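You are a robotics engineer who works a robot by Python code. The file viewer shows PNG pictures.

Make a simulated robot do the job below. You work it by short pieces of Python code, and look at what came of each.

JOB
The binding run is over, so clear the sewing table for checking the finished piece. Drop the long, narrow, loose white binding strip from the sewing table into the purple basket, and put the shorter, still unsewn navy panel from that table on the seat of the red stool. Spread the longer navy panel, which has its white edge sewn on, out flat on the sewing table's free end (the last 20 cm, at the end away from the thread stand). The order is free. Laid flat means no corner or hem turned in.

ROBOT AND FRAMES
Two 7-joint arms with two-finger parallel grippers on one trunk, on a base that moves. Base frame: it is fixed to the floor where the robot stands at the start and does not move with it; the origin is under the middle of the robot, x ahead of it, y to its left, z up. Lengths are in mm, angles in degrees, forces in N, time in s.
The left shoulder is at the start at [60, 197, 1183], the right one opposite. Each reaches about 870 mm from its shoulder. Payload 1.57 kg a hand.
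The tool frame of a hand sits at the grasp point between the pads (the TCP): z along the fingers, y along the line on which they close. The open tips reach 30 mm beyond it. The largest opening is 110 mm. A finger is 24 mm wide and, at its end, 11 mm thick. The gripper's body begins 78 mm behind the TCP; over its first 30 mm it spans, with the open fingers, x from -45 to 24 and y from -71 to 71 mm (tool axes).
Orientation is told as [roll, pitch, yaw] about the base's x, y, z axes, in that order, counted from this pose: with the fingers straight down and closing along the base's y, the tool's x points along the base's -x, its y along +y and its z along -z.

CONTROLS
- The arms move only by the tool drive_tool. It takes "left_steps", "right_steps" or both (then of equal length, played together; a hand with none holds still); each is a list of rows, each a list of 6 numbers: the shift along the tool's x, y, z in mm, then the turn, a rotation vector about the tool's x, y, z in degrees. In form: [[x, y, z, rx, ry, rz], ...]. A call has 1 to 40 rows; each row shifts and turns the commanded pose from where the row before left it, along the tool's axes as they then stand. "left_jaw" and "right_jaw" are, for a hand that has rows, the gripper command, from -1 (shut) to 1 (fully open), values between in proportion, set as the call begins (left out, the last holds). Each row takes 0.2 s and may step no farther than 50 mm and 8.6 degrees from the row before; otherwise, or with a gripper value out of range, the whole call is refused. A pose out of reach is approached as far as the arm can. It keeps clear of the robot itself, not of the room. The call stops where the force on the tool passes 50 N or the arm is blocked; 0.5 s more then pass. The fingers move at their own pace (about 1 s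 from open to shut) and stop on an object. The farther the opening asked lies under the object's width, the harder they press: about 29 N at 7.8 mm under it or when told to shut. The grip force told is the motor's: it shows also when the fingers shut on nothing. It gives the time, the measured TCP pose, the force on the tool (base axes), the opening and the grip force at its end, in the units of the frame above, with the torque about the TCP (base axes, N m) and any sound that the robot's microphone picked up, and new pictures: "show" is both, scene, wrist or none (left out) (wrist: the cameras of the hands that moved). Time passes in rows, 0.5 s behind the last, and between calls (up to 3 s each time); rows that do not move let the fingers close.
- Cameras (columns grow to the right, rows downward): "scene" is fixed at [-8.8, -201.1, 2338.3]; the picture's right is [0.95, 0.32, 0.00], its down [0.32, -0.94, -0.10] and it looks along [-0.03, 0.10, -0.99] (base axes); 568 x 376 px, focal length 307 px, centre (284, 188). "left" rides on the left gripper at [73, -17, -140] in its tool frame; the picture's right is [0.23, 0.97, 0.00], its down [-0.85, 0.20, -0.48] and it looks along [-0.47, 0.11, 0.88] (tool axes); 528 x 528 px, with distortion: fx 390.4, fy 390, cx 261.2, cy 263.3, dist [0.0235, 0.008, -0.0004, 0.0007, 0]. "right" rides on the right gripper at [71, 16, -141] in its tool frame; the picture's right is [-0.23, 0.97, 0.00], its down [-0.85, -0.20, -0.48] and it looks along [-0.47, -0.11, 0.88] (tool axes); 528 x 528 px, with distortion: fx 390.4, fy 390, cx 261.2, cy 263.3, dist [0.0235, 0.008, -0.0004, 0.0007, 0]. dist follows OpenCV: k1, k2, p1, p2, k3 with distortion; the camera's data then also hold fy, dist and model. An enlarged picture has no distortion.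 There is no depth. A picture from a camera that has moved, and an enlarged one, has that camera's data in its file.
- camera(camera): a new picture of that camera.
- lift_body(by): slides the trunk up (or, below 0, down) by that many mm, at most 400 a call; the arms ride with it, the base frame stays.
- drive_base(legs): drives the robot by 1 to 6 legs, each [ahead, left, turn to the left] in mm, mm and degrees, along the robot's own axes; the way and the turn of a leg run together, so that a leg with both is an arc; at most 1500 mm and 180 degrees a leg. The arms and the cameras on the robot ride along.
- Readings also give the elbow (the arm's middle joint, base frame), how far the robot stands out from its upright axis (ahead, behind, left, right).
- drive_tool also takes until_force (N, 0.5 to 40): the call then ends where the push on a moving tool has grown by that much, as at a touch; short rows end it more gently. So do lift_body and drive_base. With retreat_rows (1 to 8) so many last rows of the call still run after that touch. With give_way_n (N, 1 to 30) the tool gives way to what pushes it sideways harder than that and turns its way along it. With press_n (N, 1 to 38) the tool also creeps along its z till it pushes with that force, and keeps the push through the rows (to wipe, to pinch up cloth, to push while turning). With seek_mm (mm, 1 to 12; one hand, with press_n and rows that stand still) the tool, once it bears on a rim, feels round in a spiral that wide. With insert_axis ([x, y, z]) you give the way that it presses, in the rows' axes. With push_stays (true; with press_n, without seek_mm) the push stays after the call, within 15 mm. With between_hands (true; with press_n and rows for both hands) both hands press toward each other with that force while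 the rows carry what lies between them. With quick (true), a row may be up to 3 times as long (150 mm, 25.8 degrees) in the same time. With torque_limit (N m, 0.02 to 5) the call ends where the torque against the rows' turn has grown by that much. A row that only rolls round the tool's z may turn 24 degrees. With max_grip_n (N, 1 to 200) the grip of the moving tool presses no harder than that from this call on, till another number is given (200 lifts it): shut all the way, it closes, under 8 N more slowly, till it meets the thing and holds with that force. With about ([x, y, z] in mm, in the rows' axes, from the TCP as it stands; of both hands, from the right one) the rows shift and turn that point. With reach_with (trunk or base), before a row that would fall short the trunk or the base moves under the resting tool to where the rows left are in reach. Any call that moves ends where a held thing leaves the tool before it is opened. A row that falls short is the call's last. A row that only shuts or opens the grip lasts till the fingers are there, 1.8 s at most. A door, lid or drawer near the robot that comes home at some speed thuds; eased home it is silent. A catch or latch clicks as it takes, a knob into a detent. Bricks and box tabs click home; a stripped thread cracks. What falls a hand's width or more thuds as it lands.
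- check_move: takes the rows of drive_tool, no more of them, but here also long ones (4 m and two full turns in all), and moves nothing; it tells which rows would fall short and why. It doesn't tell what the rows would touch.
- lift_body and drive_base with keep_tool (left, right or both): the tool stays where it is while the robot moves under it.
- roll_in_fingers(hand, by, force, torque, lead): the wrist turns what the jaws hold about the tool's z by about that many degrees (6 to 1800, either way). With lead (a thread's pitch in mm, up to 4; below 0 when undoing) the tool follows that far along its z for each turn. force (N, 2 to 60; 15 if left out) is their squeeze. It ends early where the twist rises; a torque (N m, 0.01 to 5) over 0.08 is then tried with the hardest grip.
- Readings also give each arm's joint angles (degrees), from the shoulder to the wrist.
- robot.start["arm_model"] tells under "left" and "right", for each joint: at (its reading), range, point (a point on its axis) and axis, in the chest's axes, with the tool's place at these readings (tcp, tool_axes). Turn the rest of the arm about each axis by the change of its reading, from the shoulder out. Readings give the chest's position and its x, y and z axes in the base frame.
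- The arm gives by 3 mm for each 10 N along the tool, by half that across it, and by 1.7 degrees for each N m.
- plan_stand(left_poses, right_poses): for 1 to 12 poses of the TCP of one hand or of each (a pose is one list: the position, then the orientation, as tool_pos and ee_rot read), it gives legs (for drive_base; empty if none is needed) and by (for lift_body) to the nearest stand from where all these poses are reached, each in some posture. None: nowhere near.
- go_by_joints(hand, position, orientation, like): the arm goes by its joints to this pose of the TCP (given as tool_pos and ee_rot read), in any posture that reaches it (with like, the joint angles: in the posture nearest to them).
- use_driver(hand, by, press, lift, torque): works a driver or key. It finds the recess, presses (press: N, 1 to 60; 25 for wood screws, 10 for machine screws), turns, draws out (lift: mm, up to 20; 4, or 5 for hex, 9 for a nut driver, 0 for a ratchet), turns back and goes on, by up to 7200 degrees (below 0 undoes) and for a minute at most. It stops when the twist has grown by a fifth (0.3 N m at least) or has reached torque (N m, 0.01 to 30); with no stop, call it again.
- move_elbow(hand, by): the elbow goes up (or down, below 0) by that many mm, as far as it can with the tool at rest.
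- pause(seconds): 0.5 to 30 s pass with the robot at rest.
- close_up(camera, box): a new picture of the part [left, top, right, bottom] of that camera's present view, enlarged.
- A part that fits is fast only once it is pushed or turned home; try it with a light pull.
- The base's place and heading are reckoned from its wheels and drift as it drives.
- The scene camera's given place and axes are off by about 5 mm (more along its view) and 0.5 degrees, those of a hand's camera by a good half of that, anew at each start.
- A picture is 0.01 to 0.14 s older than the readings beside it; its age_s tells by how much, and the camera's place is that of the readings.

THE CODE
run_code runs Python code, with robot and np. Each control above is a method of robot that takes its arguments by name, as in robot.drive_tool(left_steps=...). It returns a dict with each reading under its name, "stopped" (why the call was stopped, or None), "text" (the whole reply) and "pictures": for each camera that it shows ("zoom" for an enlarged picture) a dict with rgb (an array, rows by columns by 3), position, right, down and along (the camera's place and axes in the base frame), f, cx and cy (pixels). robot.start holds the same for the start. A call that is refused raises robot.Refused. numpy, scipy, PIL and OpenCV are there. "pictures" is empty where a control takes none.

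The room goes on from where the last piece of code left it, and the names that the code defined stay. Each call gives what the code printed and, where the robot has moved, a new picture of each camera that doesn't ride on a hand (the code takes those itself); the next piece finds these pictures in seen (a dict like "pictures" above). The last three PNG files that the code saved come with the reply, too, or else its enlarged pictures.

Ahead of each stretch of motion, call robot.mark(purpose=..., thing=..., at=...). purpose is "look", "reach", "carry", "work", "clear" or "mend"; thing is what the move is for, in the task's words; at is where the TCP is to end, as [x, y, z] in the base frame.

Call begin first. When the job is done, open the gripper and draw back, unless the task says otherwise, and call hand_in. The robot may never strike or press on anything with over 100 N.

Request:
begin()

```text
The code runs in /workdir/runs/start0.
clock: 0.0
left_tool_pos: [341.1, 428.8, 1016.8]
left_ee_rot: [-0.1, 0.1, 0.0]
left_ft_force: [-0.3, -0.1, 1.2]
left_ft_torque: [0.04, 0.02, -0.04]
left_width: 109.9
left_finger_force: 0.0
left_joint angles: [40.2, 17.5, 0.9, 120.5, -0.4, 42.0, -39.0]
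left_elbow: [156.5, 278.8, 1465.8]
right_tool_pos: [381.8, -7.4, 1011.4]
right_ee_rot: [-0.1, 0.1, 0.0]
right_ft_force: [0.7, 0.0, 0.4]
right_ft_torque: [0.0, 0.0, -0.03]
right_width: 110.3
right_finger_force: 0.0
right_joint angles: [-28.9, 19.7, 1.9, 118.5, -1.0, 41.8, 31.4]
right_elbow: [183.0, -129.8, 1465.0]
trunk travel left (down, up): [-678.0, 312.0]
robot x, y, heading: [1.5, 1.8, -0.0]
stands out: [437.0, 290.0, 499.0, 287.0]
chest position: [1.5, 0.9, 1182.1]
chest axes: [[1.0, 0.0, -0.0016], [0.0, 1.0, -0.0015], [0.0016, 0.0015, 1.0]]
at 0 s; pictures: scene
```

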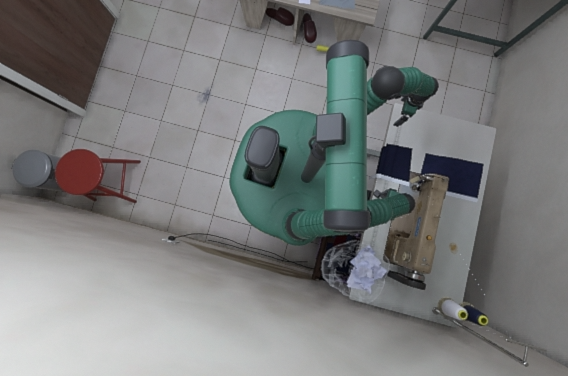

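```python
from PIL import Image
def save(p,name,scale=1):
    im=Image.fromarray(p['rgb'])
    if scale!=1: im=im.resize((int(im.width*scale),int(im.height*scale)),Image.LANCZOS)
    im.save(name)
print(robot.start.keys())
print(robot.start['arm_model'])
r=robot.camera(camera='scene'); S0=r['pictures']['scene']; save(S0,'s0.png',2.5)
print({k:v for k,v in S0.items() if k!='rgb'})
r=robot.camera(camera='left'); L0=r['pictures']['left']; save(L0,'l0.png',1.6)
r=robot.camera(camera='right'); R0=r['pictures']['right']; save(R0,'r0.png',1.6)
print({k:v for k,v in L0.items() if k!='rgb'})
```

```text
dict_keys(['stopped', 'text', 'clock', 'left_tool_pos', 'left_ee_rot', 'left_ft_force', 'left_ft_torque', 'left_width', 'left_finger_force', 'left_joint angles', 'left_elbow', 'right_tool_pos', 'right_ee_rot', 'right_ft_force', 'right_ft_torque', 'right_width', 'right_finger_force', 'right_joint angles', 'right_elbow', 'trunk travel left (down, up)', 'robot x, y, heading', 'stands out', 'chest position', 'chest axes', 'pictures', 'arm_model'])
{'left': {'at': [40.21, 17.46, 0.94, 120.54, -0.42, 41.96, -38.98], 'range': [[-129.0, 129.0], [-18.0, 155.0], [-147.0, 147.0], [2.0, 147.0], [-164.0, 164.0], [-115.0, 115.0], [-172.0, 172.0]], 'point': [[58.2, 195.6, -98.7], [58.0, 195.5, 1.3], [79.2, 213.4, 90.3], [155.0, 276.6, 287.3], [226.9, 335.2, 237.7], [336.6, 424.0, 81.7], [336.7, 424.1, 11.7]], 'axis': [[-0.0016, -0.0015, 1.0], [-0.6456, 0.7637, 0.0], [-0.2275, -0.1923, -0.9546], [-0.6335, 0.7738, -0.0049], [-0.5214, -0.4222, 0.7415], [-0.6292, 0.7772, 0.0001], [-0.0024, -0.002, 1.0]], 'slides': [False, False, False, False, False, False, False], 'tcp': [337.1, 424.5, -161.3], 'tool_axes': [[-1.0, -0.0002, -0.0024], [-0.0002, 1.0, 0.002], [0.0024, 0.002, -1.0]]}, 'right': {'at': [-28.93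, 19.67, 1.91, 118.48, -0.97, 41.83, 31.45], 'range': [[-129.0, 129.0], [-18.0, 155.0], [-147.0, 147.0], [2.0, 147.0], [-164.0, 164.0], [-115.0, 115.0], [-172.0, 172.0]], 'point': [[58.2, -198.8, -99.2], [58.0, -198.9, 0.8], [85.4, -183.9, 88.6], [177.7, -131.6, 281.6], [257.1, -83.7, 231.8], [377.1, -10.3, 75.4], [377.3, -10.1, 5.4]], 'axis': [[0.0016, 0.0015, -1.0], [-0.4838, 0.8752, 0.0005], [0.293, 0.1615, 0.9424], [-0.511, 0.8595, 0.0116], [0.5706, 0.3492, -0.7433], [-0.5218, 0.8531, 0.0003], [0.0023, 0.0018, -1.0]], 'slides': [False, False, False, False, False, False, False], 'tcp': [377.6, -9.8, -167.6], 'tool_axes': [[-1.0, 0.0, -0.0023], [0.0, 1.0, 0.0018], [0.0023, 0.0018, -1.0]]}}
{'position': array([  -8.8, -201.1, 2338.3]), 'right': array([0.9469, 0.3217, 0.    ]), 'down': array([ 0.3199, -0.9418, -0.103 ]), 'along': array([-0.0331,  0.0976, -0.9947]), 'f': 306.7, 'cx': 284.0, 'cy': 188.0, 'age_s': 0.097}
{'position': array([ 266.9,  410.5, 1156.1]), 'right': array([-2.278e-01,  9.737e-01, -5.000e-04]), 'down': array([0.8553, 0.2003, 0.4778]), 'along': array([ 0.4654,  0.1084, -0.8784]), 'f': 390.4, 'cx': 261.2, 'cy': 263.3, 'fy': 390.0, 'dist': array([ 0.0235,  0.008 , -0.0004,  0.0007,  0.    ]), 'model': 'radial', 'age_s': 0.097}
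at 0 s; pictures: s0.png, l0.png, r0.png
```

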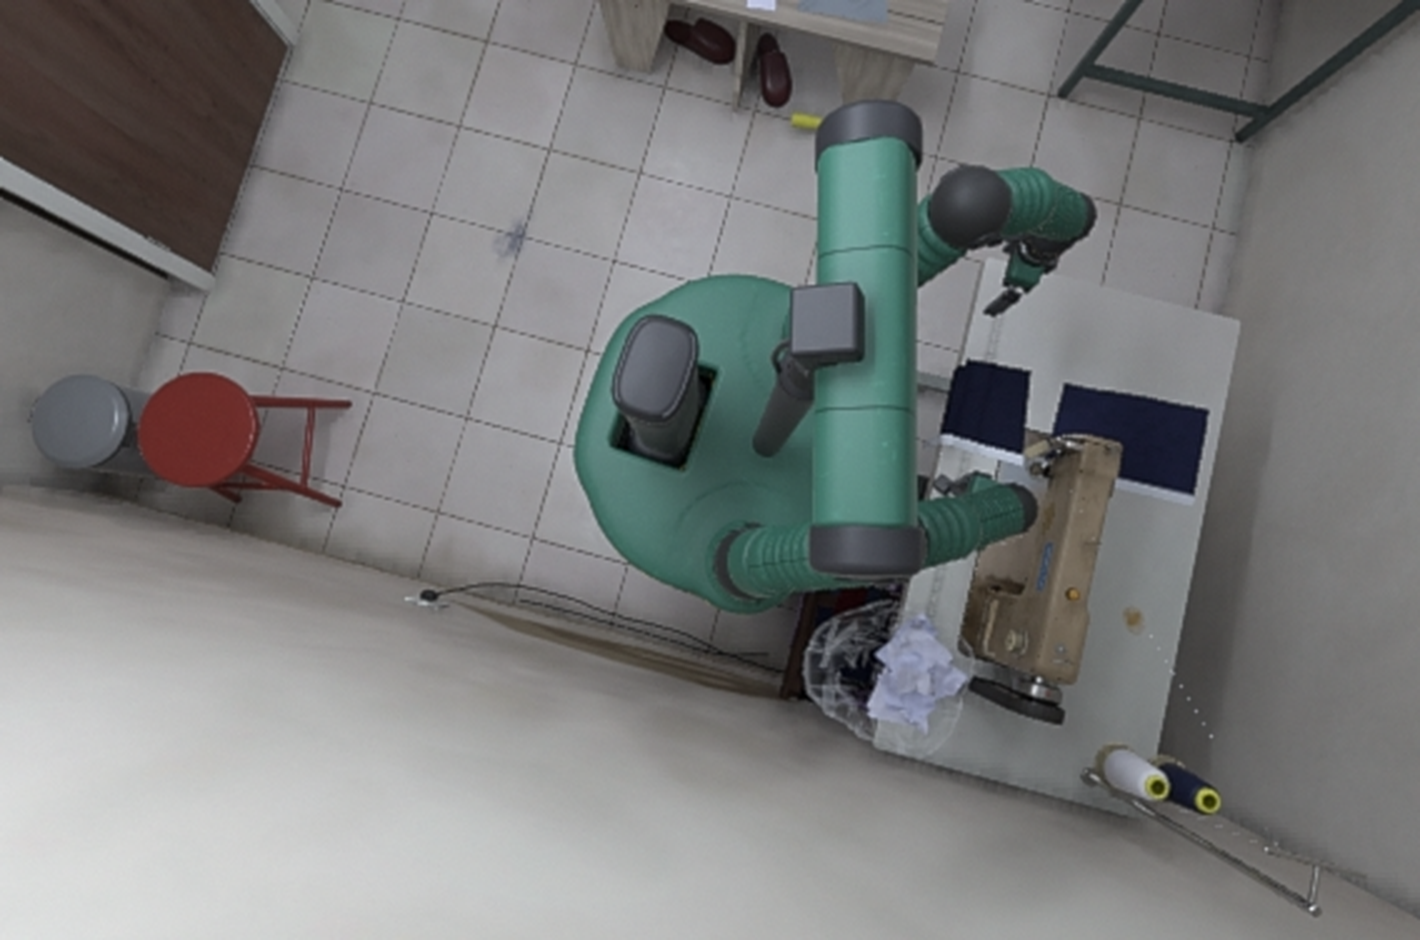

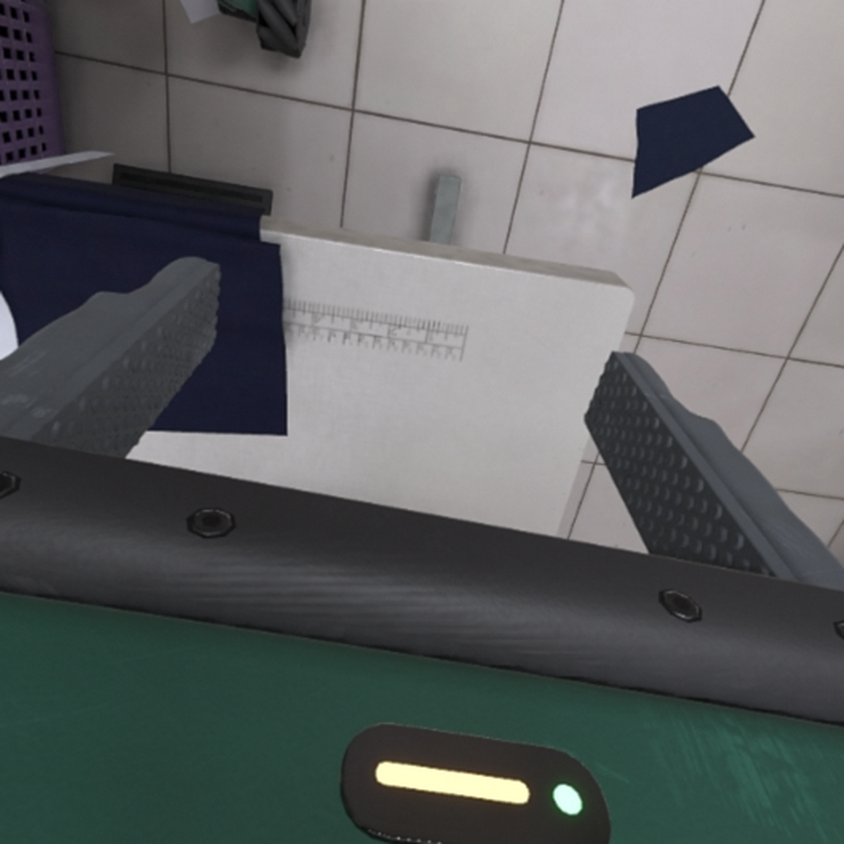

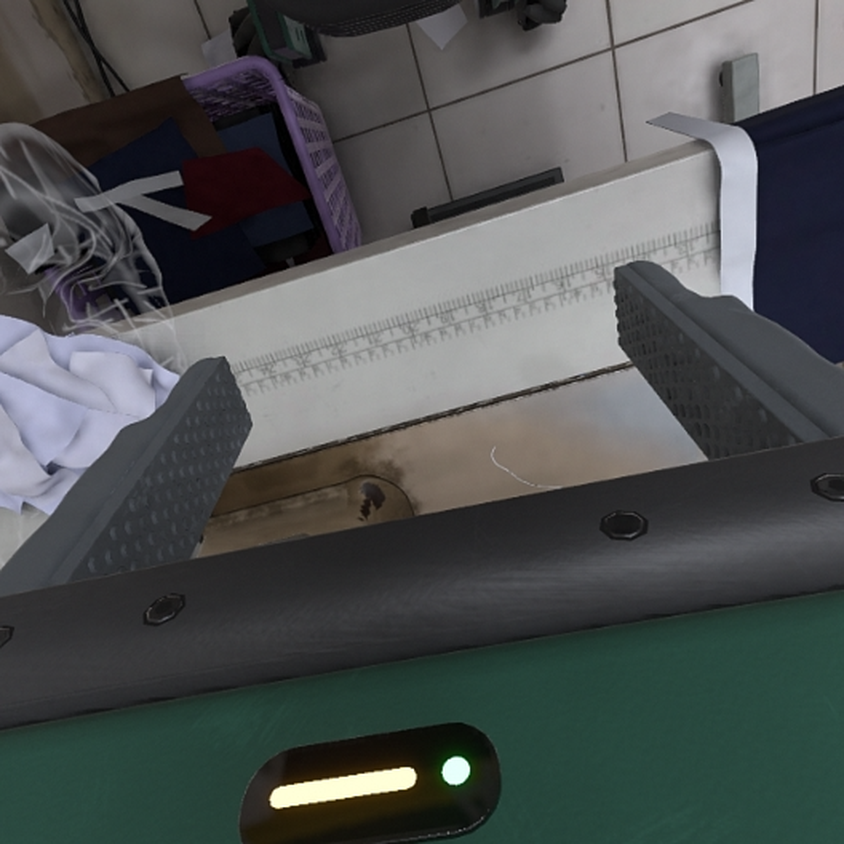

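```python
r=robot.close_up(camera='scene',box=[360,120,500,220]); Z1=r['pictures']['zoom']; print(Z1['rgb'].shape,{k:v for k,v in Z1.items() if k!='rgb'}); save(Z1,'z1.png',2)
r=robot.close_up(camera='scene',box=[290,190,430,320]); Z2=r['pictures']['zoom']; save(Z2,'z2.png',2)
r=robot.close_up(camera='scene',box=[0,120,160,230]); Z3=r['pictures']['zoom']; save(Z3,'z3.png',2)
```

```text
(376, 568, 3) {'position': array([  -8.8, -201.1, 2338.3]), 'right': array([0.9469, 0.3217, 0.    ]), 'down': array([ 0.3199, -0.9418, -0.103 ]), 'along': array([-0.0331,  0.0976, -0.9947]), 'f': 1153.4, 'cx': -265.0, 'cy': 255.7, 'age_s': 0.097}
at 0 s; pictures: z1.png, z2.png, z3.png
```

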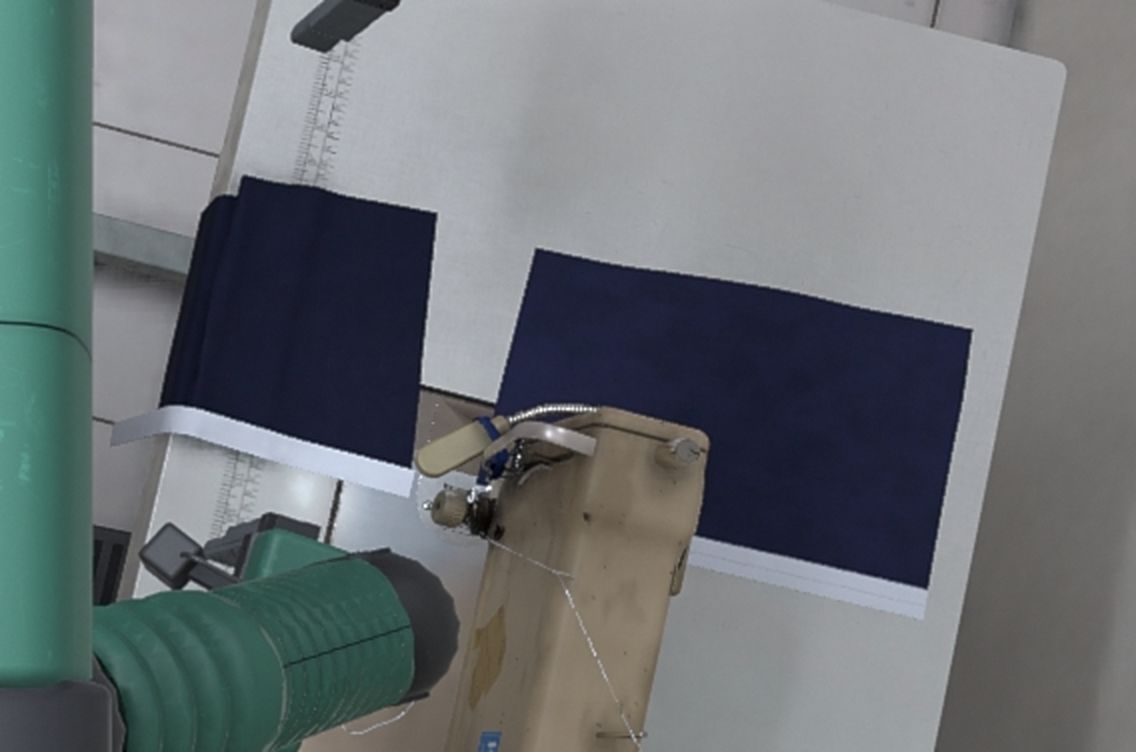

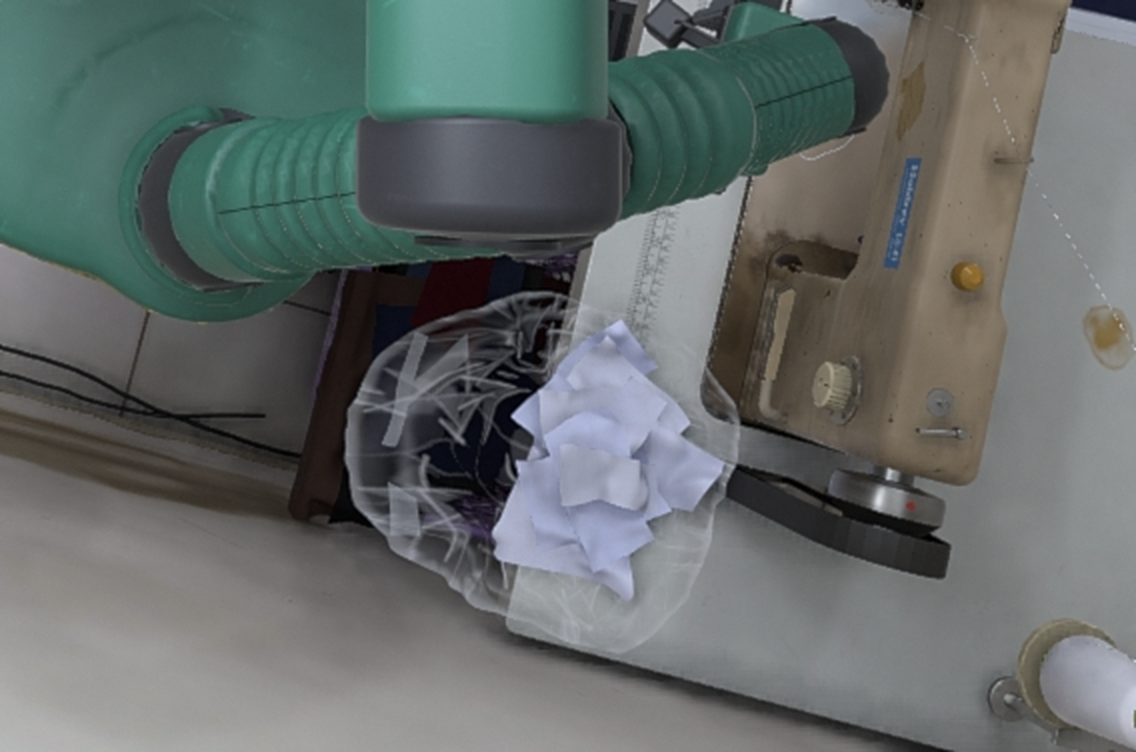

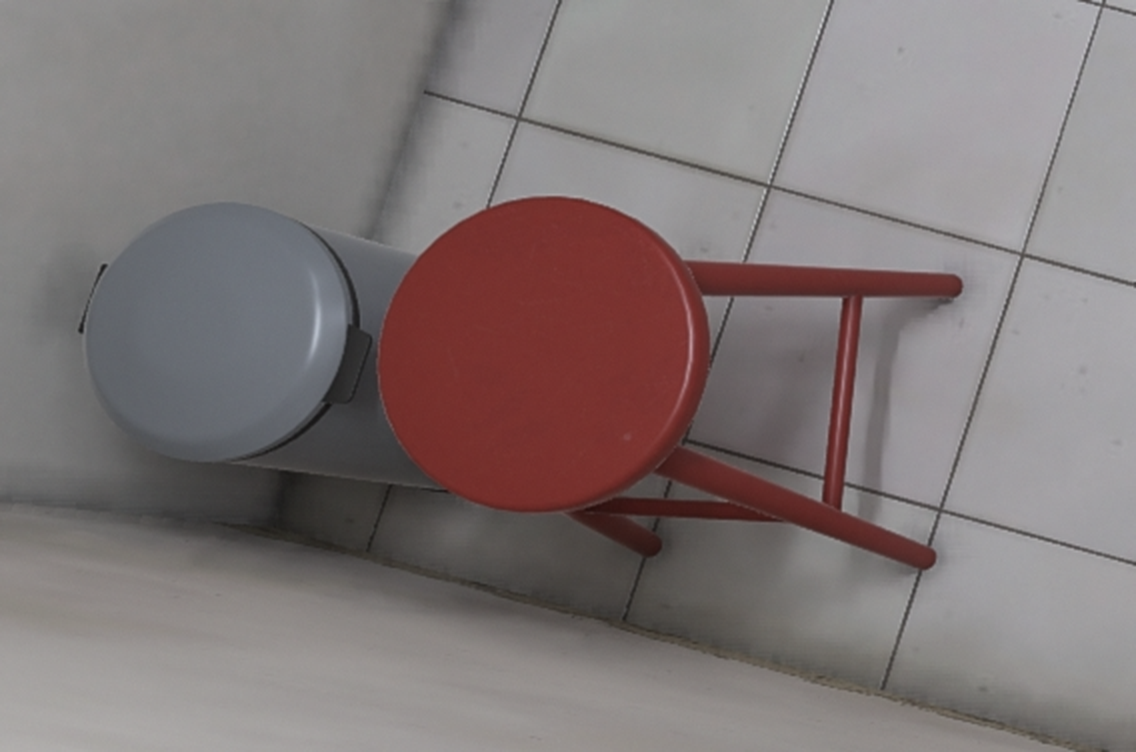

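```python
import cv2
from scipy.spatial.transform import Rotation as Rot
np.set_printoptions(precision=1,suppress=True)
def ray(p,u,v,s=1):
    u=(u+0.5)/s-0.5; v=(v+0.5)/s-0.5
    if p.get('dist') is not None:
        K=np.array([[p['f'],0,p['cx']],[0,p.get('fy',p['f']),p['cy']],[0,0,1]])
        x,y=cv2.undistortPoints(np.array([[[u,v]]],float),K,np.array(p['dist']))[0,0]
    else:
        x=(u-p['cx'])/p['f']; y=(v-p['cy'])/p['f']
    d=np.array(p['along'])+x*np.array(p['right'])+y*np.array(p['down'])
    return np.array(p['position'],float),d/np.linalg.norm(d)
def onz(p,u,v,z,s=1):
    o,d=ray(p,u,v,s); return o+d*(z-o[2])/d[2]
def tri(*rs):
    A=np.zeros((3,3));b=np.zeros(3)
    for o,d in rs:
        M=np.eye(3)-np.outer(d,d);A+=M;b+=M@o
    X=np.linalg.solve(A,b)
    return X,[round(float(np.linalg.norm(np.cross(X-o,d))),1) for o,d in rs]
def proj(p,X,s=1):
    X=np.atleast_2d(np.array(X,float))-p['position']
    c=np.stack([X@p['right'],X@p['down'],X@p['along']],1)
    x=c[:,0]/c[:,2];y=c[:,1]/c[:,2]
    if p.get('dist') is not None:
        k1,k2,p1,p2,k3=p['dist'];r2=x*x+y*y;f=1+k1*r2+k2*r2*r2+k3*r2**3
        x,y=x*f+2*p1*x*y+p2*(r2+2*x*x),y*f+p1*(r2+2*y*y)+2*p2*x*y
    uv=np.stack([x*p['f']+p['cx'],y*p.get('fy',p['f'])+p['cy']],1)
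    return (uv+0.5)*s-0.5
print(tri(ray(Z1,437,213,2),ray(L0,287,435,1.6)))
print(tri(ray(Z1,243,176,2),ray(L0,261,240,1.6)))
print('strip end',tri(ray(Z1,111,447,2),ray(R0,646,122,1.6)),tri(ray(Z1,114,424,2),ray(R0,668,112,1.6)))
r=robot.close_up(camera='scene',box=[370,85,510,180]); Z4=r['pictures']['zoom']; save(Z4,'z4.png',2)
r=robot.close_up(camera='scene',box=[395,160,455,200]); Z5=r['pictures']['zoom']; save(Z5,'z5.png',2)
r=robot.close_up(camera='right',box=[368,40,528,240]); Z6=r['pictures']['zoom']; save(Z6,'z6.png',1.6)
```

```text
(array([509.2, 368.7, 760.5]), [0.0, 0.0])
(array([366.4, 340.5, 789. ]), [0.3, 0.3])
strip end (array([375.6, 170.6, 621.9]), [3.1, 3.1]) (array([373. , 188.1, 619.8]), [2.8, 2.8])
at 0 s; pictures: z4.png, z5.png, z6.png
```

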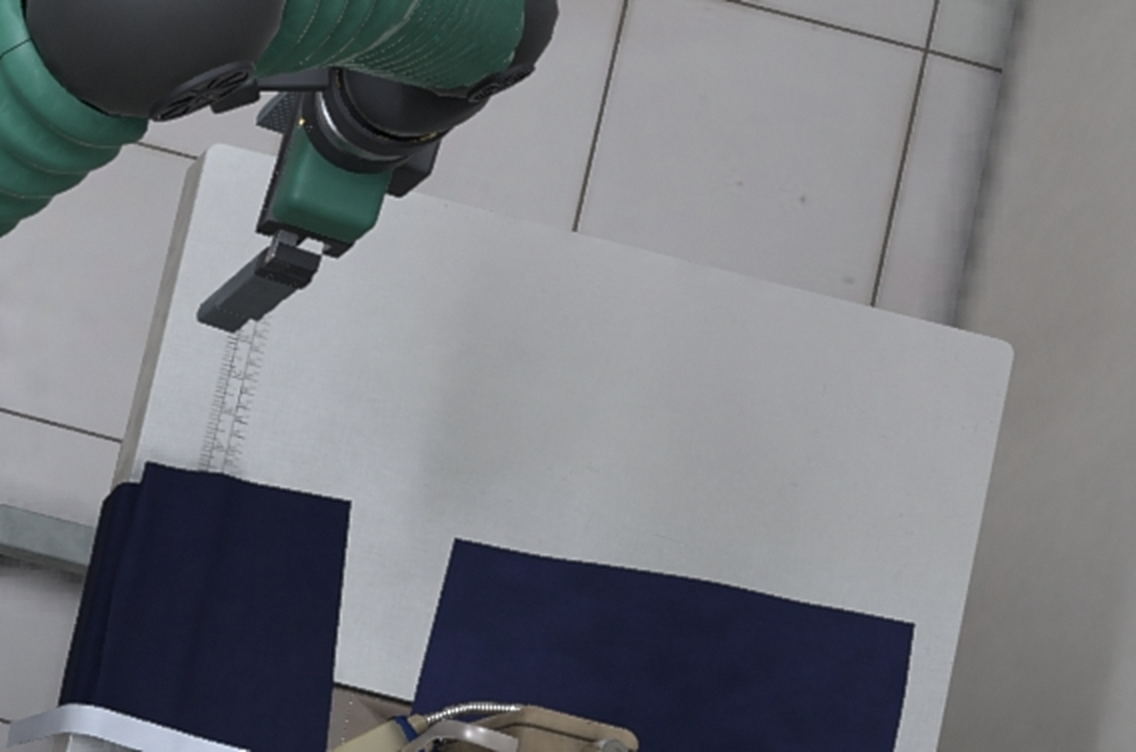

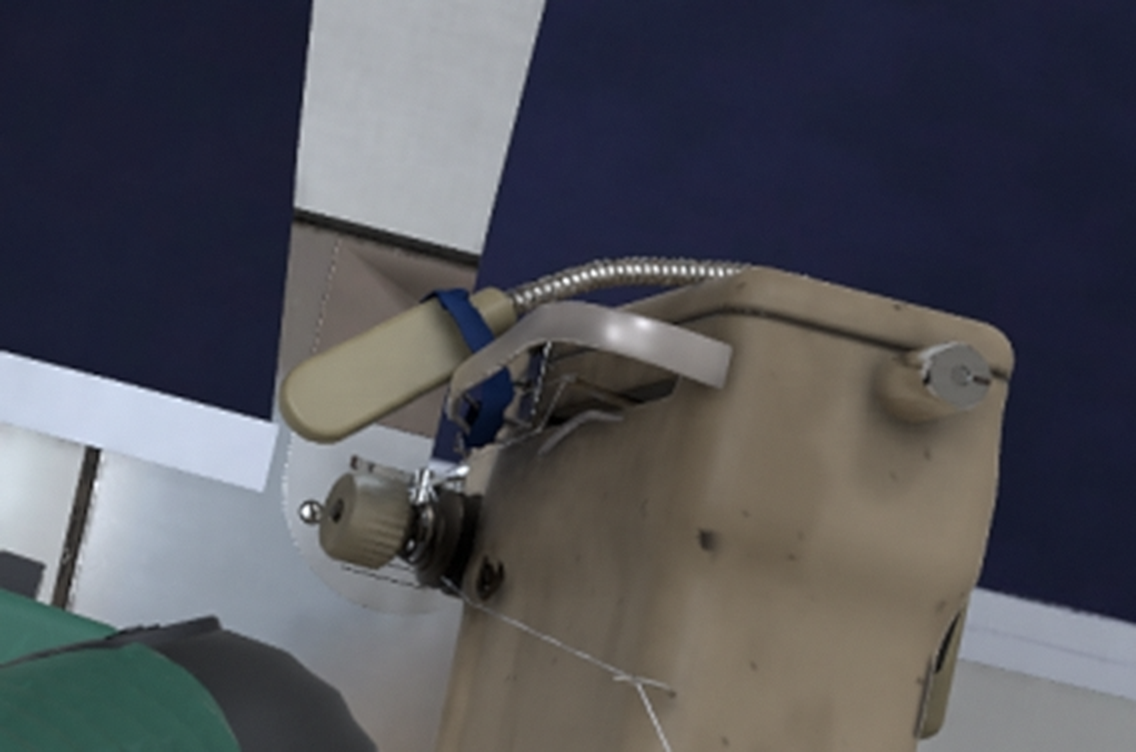

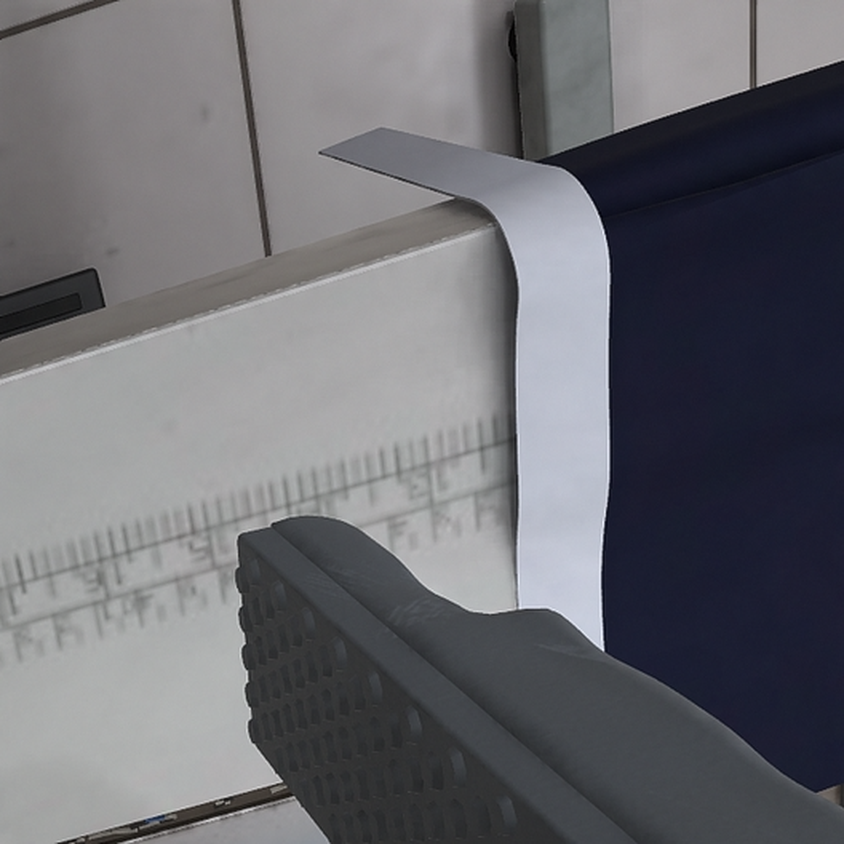

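```python
from PIL import ImageDraw
def ortho(p,z,x0,x1,y0,y1,res=1.0,name=None,grid=50,gain=None):
    # picture: up=+x, left=+y
    xs=np.arange(x1,x0,-res);ys=np.arange(y1,y0,-res)
    Y,X=np.meshgrid(ys,xs)
    P=np.stack([X.ravel(),Y.ravel(),np.full(X.size,z)],1)
    uv=proj(p,P).astype(np.float32)
    rgb=p['rgb']
    if gain: rgb=(255*(rgb/255.)**gain).astype(np.uint8)
    im=cv2.remap(rgb,uv[:,0].reshape(X.shape),uv[:,1].reshape(X.shape),cv2.INTER_CUBIC)
    I=Image.fromarray(im);d=ImageDraw.Draw(I,'RGBA')
    if grid:
        for gx in range(int(np.ceil(x0/grid))*grid,int(x1)+1,grid):
            v=(x1-gx)/res;d.line([(0,v),(I.width,v)],fill=(255,255,0,70));d.text((2,v),str(gx),fill=(255,0,0,255))
        for gy in range(int(np.ceil(y0/grid))*grid,int(y1)+1,grid):
            u=(y1-gy)/res;d.line([(u,0),(u,I.height)],fill=(255,255,0,70));d.text((u+2,2),str(gy),fill=(255,0,0,255))
    if name: I.save(name)
    return I
def zoom(cam,box,name=None,s=2,gain=None):
    p=robot.close_up(camera=cam,box=box)['pictures']['zoom']
    if name:
        q=dict(p)
        if gain: q['rgb']=(255*(p['rgb']/255.)**gain).astype(np.uint8)
        save(q,name,s)
    return p
Z7=zoom('scene',[340,95,520,215])
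ortho(Z7,762,280,980,50,700,0.7,'o1.png')
Z8=zoom('left',[0,70,210,280],'z8.png',1.6,0.6)
Z9=zoom('right',[0,0,260,260],'z9.png',1.6,0.6)
```

```text
at 0 s; pictures: o1.png, z8.png, z9.png
```

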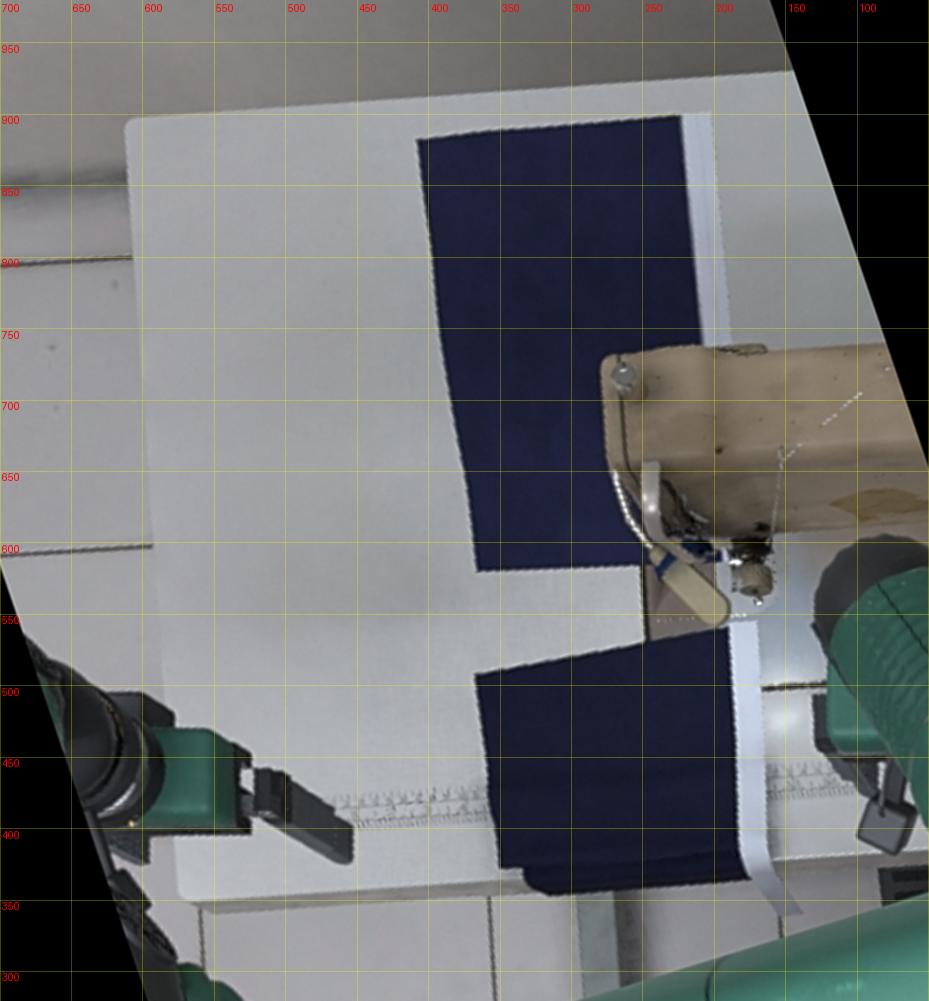

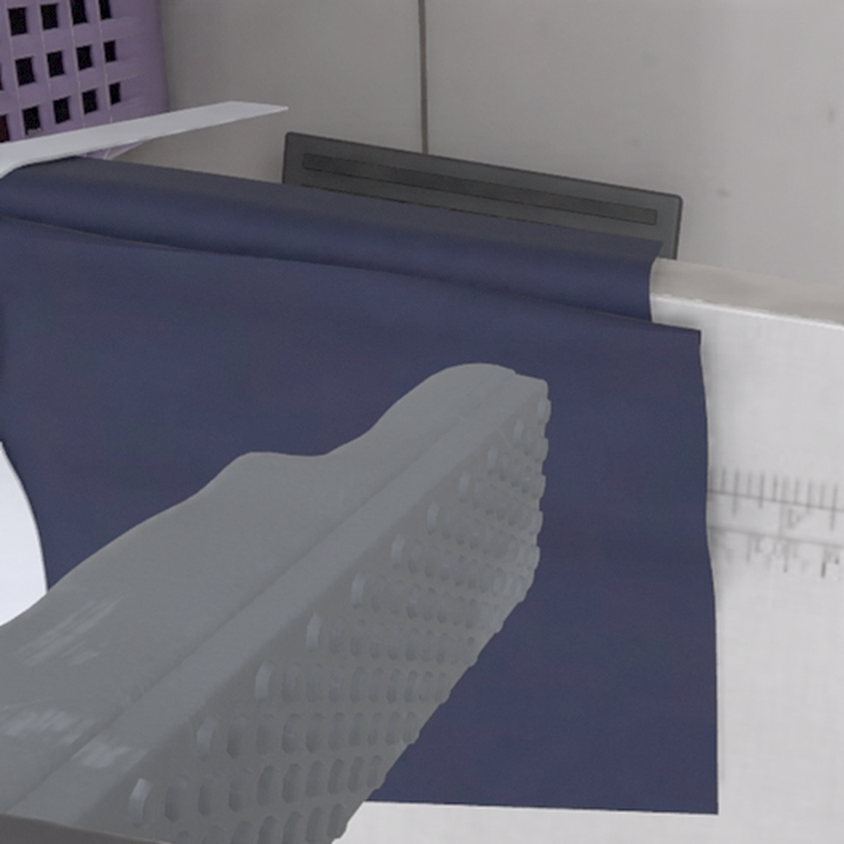

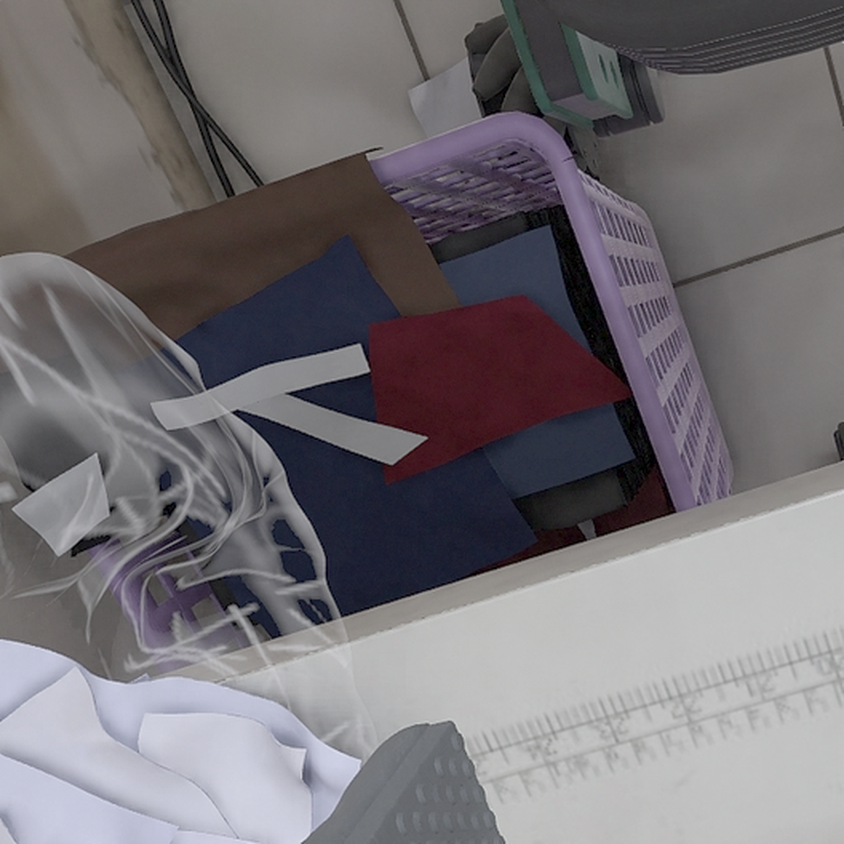

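```python
a=ortho(L0,0,50,800,-300,1300,1.6,None,100,0.7); b=ortho(R0,0,50,800,-700,900,1.6,None,100,0.7)
I=Image.new('RGB',(a.width,a.height*2)); I.paste(a,(0,0)); I.paste(b,(0,a.height)); I.save('o2.png')
ortho(S0,0,-2000,1500,-1000,2000,3.2,'o3.png',200)
Z10=zoom('right',[120,0,380,140],'z10.png',1.8,0.6)
```

```text
at 0 s; pictures: o2.png, o3.png, z10.png
```

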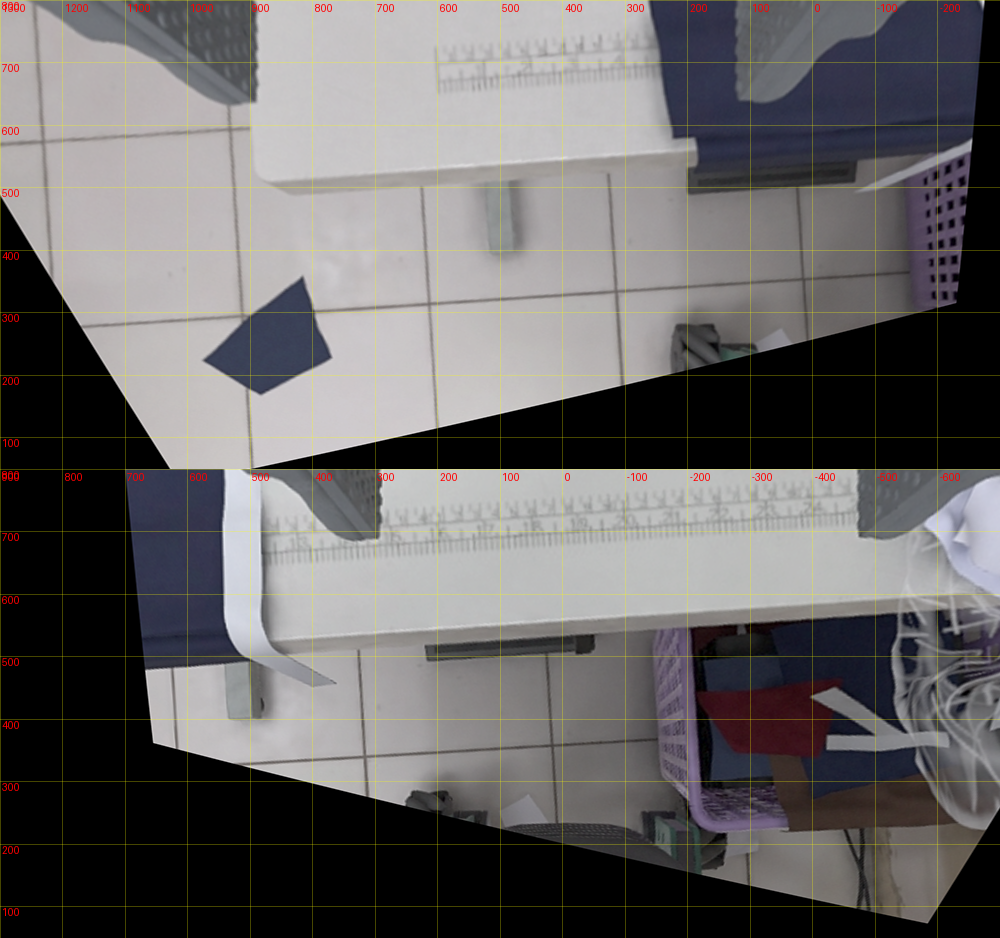

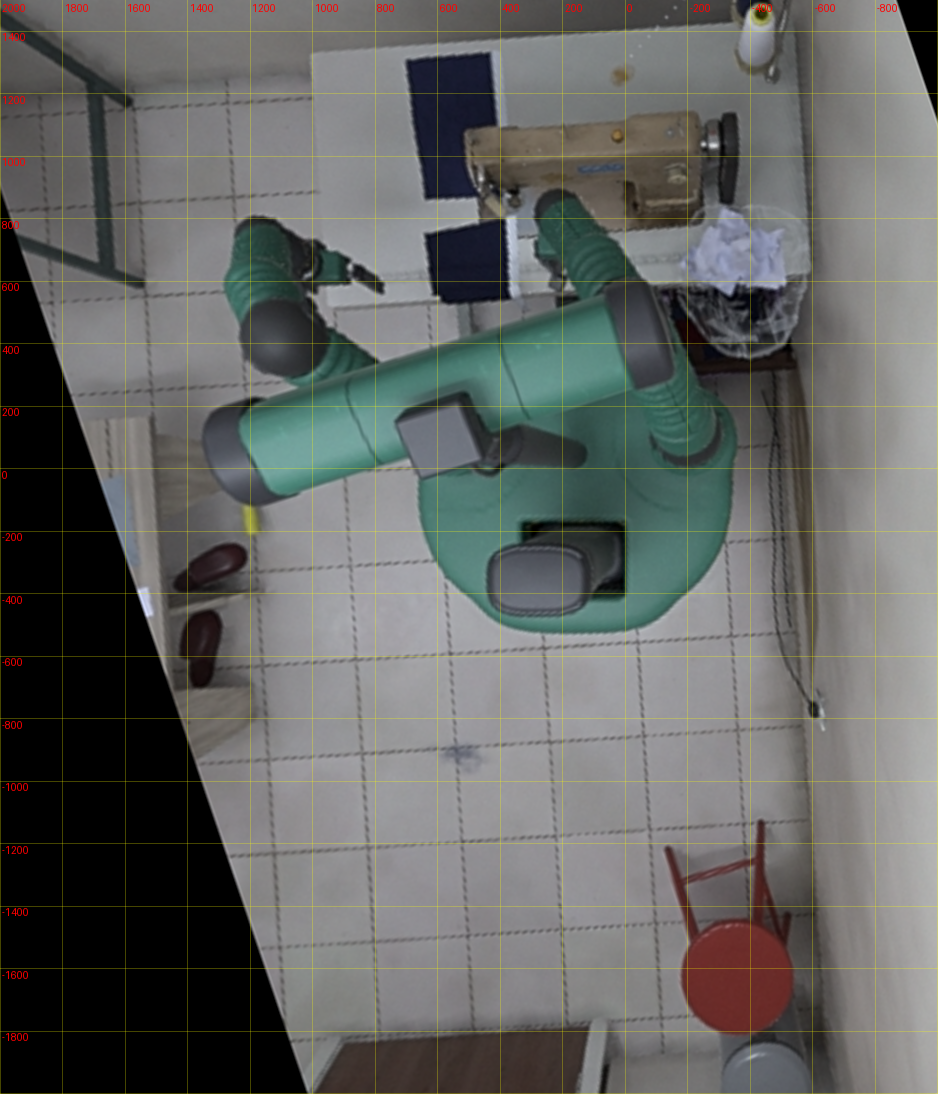

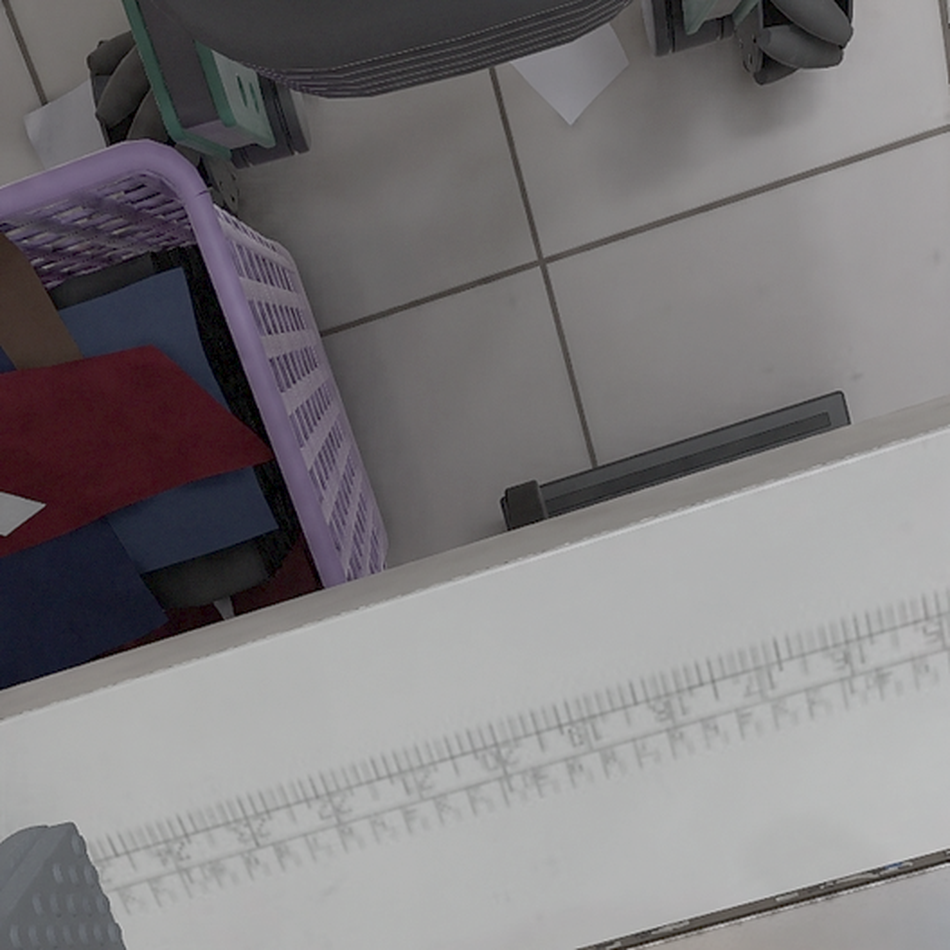

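```python
print('scrap strip',tri(ray(Z9,360,345,1.6),ray(Z2,415,335,2)),tri(ray(Z9,151,402,1.6),ray(Z2,383,443,2)),tri(ray(Z9,163,430,1.6),ray(Z2,395,446,2)))
print('tail R',tri(ray(Z6,319,152,1.6),ray(Z8,228,101,1.6),ray(Z1,111,447,2)))
print('tail L',tri(ray(Z6,380,127,1.6),ray(Z8,289,107,1.6),ray(Z1,114,424,2)))
print('tail R',tri(ray(Z6,319,152,1.6),ray(Z8,228,101,1.6)))
print('corner',tri(ray(Z8,718,813,1.6),ray(Z1,437,213,2)),tri(ray(Z8,700,331,1.6),ray(Z1,243,176,2)))
for z in (750,760,770,780):
    print(z,'edge L',onz(L0,262,229,z,1.6),onz(L0,620,285,z,1.6),'edge R',onz(Z6,0,380,z,1.6),onz(Z6,495,224,z,1.6),'S',onz(Z4,203,160,z,2),onz(Z4,135,465,z,2))
    print('    left edge L',onz(L0,633,305,z,1.6),onz(L0,560,530,z,1.6),'S',onz(Z4,222,144,z,2),onz(Z4,1000,338,z,2))
for z in (250,300,350,400):
    print(z,'rim',onz(Z9,540,125,z,1.6),onz(Z9,685,505,z,1.6),onz(Z9,382,149,z,1.6),onz(Z9,100,560,z,1.6),'S',onz(Z2,342,272,z,2),onz(Z2,315,390,z,2),onz(Z2,290,517,z,2),onz(Z2,470,530,z,2))
a=ortho(Z9,300,150,650,-650,0,1,None,50,0.6); b=ortho(Z2,300,150,650,-650,0,1,None,50,0.6)
I=Image.new('RGB',(a.width*2,a.height)); I.paste(a,(0,0)); I.paste(b,(a.width,0)); I.save('o2.png')
```

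```text
scrap strip (array([ 336.8, -266.3,  414.2]), [0.7, 0.7]) (array([ 337.4, -383.7,  426.1]), [1.0, 1.0]) (array([ 351.1, -382.7,  428.5]), [2.1, 2.1])
tail R (array([375.5, 171.2, 620.2]), [3.7, 1.0, 3.0])
tail L (array([373.1, 189.1, 618.6]), [3.8, 0.8, 3.3])
tail R (array([375.9, 172.8, 623.4]), [2.0, 2.0])
corner (array([509.5, 368.9, 760.4]), [0.3, 0.3]) (array([371.9, 348. , 767.6]), [0.0, 0.0])
750 edge L [369.6 332.9 750. ] [352.  566.6 750. ] edge R [393.3  59.3 750. ] [385.1 171.8 750. ] S [351.7 566.3 750. ] [369.1 349.8 750. ]
    left edge L [362.8 580.3 750. ] [553.8 596.1 750. ] S [360.7 581.2 750. ] [893.8 620.  750. ]
760 edge L [367.1 334.8 760. ] [349.9 562.8 760. ] edge R [391.2  58.2 760. ] [383.2 167.8 760. ] S [349.5 561.5 760. ] [366.8 346.4 760. ]
    left edge L [360.4 576.1 760. ] [546.7 591.5 760. ] S [358.4 576.3 760. ] [888.1 614.8 760. ]
770 edge L [364.5 336.7 770. ] [347.8 559.  770. ] edge R [389.1  57.  770. ] [381.3 163.8 770. ] S [347.2 556.7 770. ] [364.4 342.9 770. ]
    left edge L [358.1 571.9 770. ] [539.7 586.9 770. ] S [356.1 571.3 770. ] [882.4 609.6 770. ]
780 edge L [362.  338.6 780. ] [345.7 555.1 780. ] edge R [387.1  55.8 780. ] [379.4 159.9 780. ] S [344.9 551.8 780. ] [362.  339.4 780. ]
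    left edge L [355.7 567.7 780. ] [532.6 582.4 780. ] S [353.7 566.4 780. ] [876.7 604.4 780. ]
250 rim [ 251.  -169.9  250. ] [ 492.7 -149.4  250. ] [ 241.1 -269.3  250. ] [ 435.7 -567.2  250. ] S [ 263.1 -230.1  250. ] [ 275.4 -368.4  250. ] [ 292.8 -513.7  250. ] [ 492.8 -461.1  250. ]
300 rim [ 254.2 -159.9  300. ] [ 482.5 -140.5  300. ] [ 244.9 -253.7  300. ] [ 428.7 -535.1  300. ] S [ 256.6 -229.4  300. ] [ 268.6 -364.4  300. ] [ 285.6 -506.2  300. ] [ 480.8 -454.9  300. ]
350 rim [ 257.5 -149.8  350. ] [ 472.4 -131.6  350. ] [ 248.7 -238.2  350. ] [ 421.7 -503.1  350. ] S [ 250.1 -228.7  350. ] [ 261.8 -360.4  350. ] [ 278.3 -498.7  350. ] [ 468.8 -448.7  350. ]
400 rim [ 260.7 -139.8  400. ] [ 462.2 -122.7  400. ] [ 252.5 -222.7  400. ] [ 414.7 -471.1  400. ] S [ 243.6 -228.   400. ] [ 255.  -356.4  400. ] [ 271.1 -491.3  400. ] [ 456.8 -442.4  400. ]
at 0 s; pictures: o2.png
```

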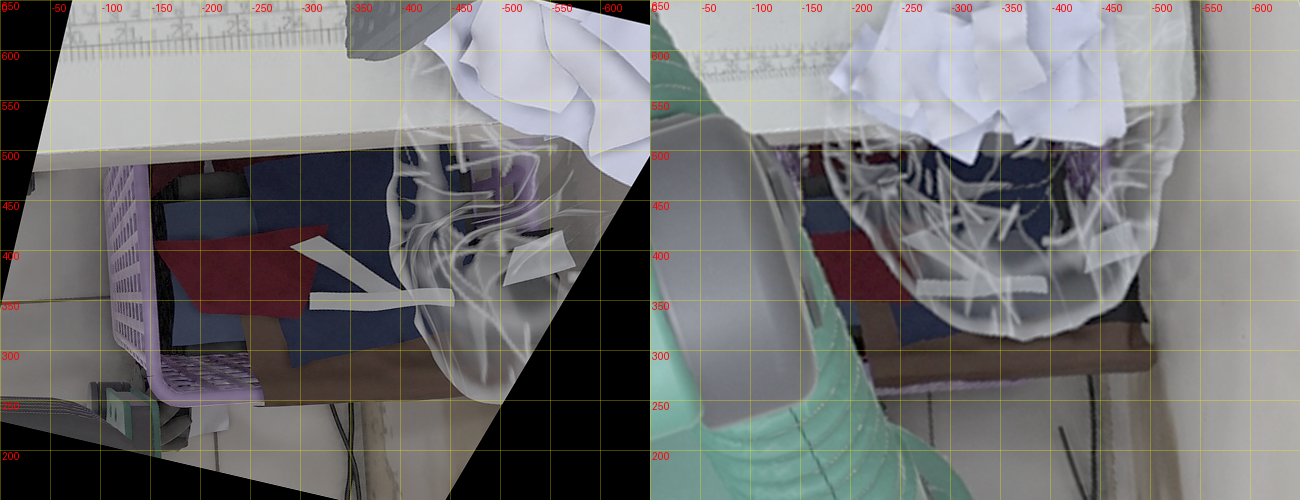

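```python
from scipy.spatial.transform import Slerp, RotationSpline
from scipy.interpolate import PchipInterpolator, CubicSpline
RB=Rot.from_matrix(np.diag([-1.,1,-1]))
def RR(rpy): return Rot.from_euler('xyz',rpy,degrees=True)*RB
def rpy(R): return (R*RB.inv()).as_euler('xyz',degrees=True)
st=dict(robot.start)
def upd(r):
    for k,v in r.items():
        if k!='pictures': st[k]=v
    return r
def cur(h): return np.array(st[h+'_tool_pos'],float),RR(st[h+'_ee_rot'])
def torows(Ps,Rs):
    rows=[]
    for i in range(1,len(Ps)):
        d=Rs[i-1].inv().apply(Ps[i]-Ps[i-1]); w=(Rs[i-1].inv()*Rs[i]).as_rotvec(degrees=True)
        rows.append([round(float(x),3) for x in (*d,*w)])
    return rows
def chk(h,wps):
    p,R=cur(h); Ps=[p]+[np.array(w[0],float) for w in wps]; Rs=[R]+[RR(w[1]) for w in wps]
    return robot.check_move(**{h+'_steps':torows(Ps,Rs)})
for h,wps in [('right',[([330,150,850],[0,-25,0]),([325,180,730],[0,-45,0]),([368,180,680],[0,-45,0])]),
              ('right',[([330,150,850],[0,-25,20]),([325,160,730],[0,-45,25]),([368,180,680],[0,-45,25])]),
              ('right',[([330,150,850],[0,-25,0]),([335,180,730],[0,-35,0]),([368,180,670],[0,-35,0])]),
              ('left',[([330,300,850],[0,-25,0]),([325,180,730],[0,-45,0]),([368,180,680],[0,-45,0])]),
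              ('left',[([330,300,850],[0,-25,-20]),([325,200,730],[0,-50,-25]),([368,180,680],[0,-50,-25])])]:
    r=chk(h,wps); print(h,wps[-1],r['text'],'\n')
print(r.keys())
```

```text
right ([368, 180, 680], [0, -45, 0]) right hand would fall short: row 2, 3 (row 2: the arm would meet the robot's body; short by 88.0 mm and 14.0 degrees; the last pose is in reach with the trunk moved by -500.0 mm; with reach_with the robot looks for a place from which the rows are in reach) 

right ([368, 180, 680], [0, -45, 25]) right hand would fall short: row 2 (row 2: the arm would meet the robot's body; short by 65.0 mm and 11.0 degrees; another posture of the arm reaches the last pose; with reach_with the robot looks for a place from which the rows are in reach) 

right ([368, 180, 670], [0, -35, 0]) every row is in reach 

left ([368, 180, 680], [0, -45, 0]) left hand would fall short: row 1, 2, 3 (row 1: joint 4 at its end (1 is at the shoulder); short by 58.0 mm and 7.0 degrees; another posture of the arm reaches the last pose; with reach_with the robot looks for a place from which the rows are in reach) 

left ([368, 180, 680], [0, -50, -25]) every row is in reach 

dict_keys(['stopped', 'text', 'every row is in reach', 'pictures'])
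at 0 s; pictures: scene
```

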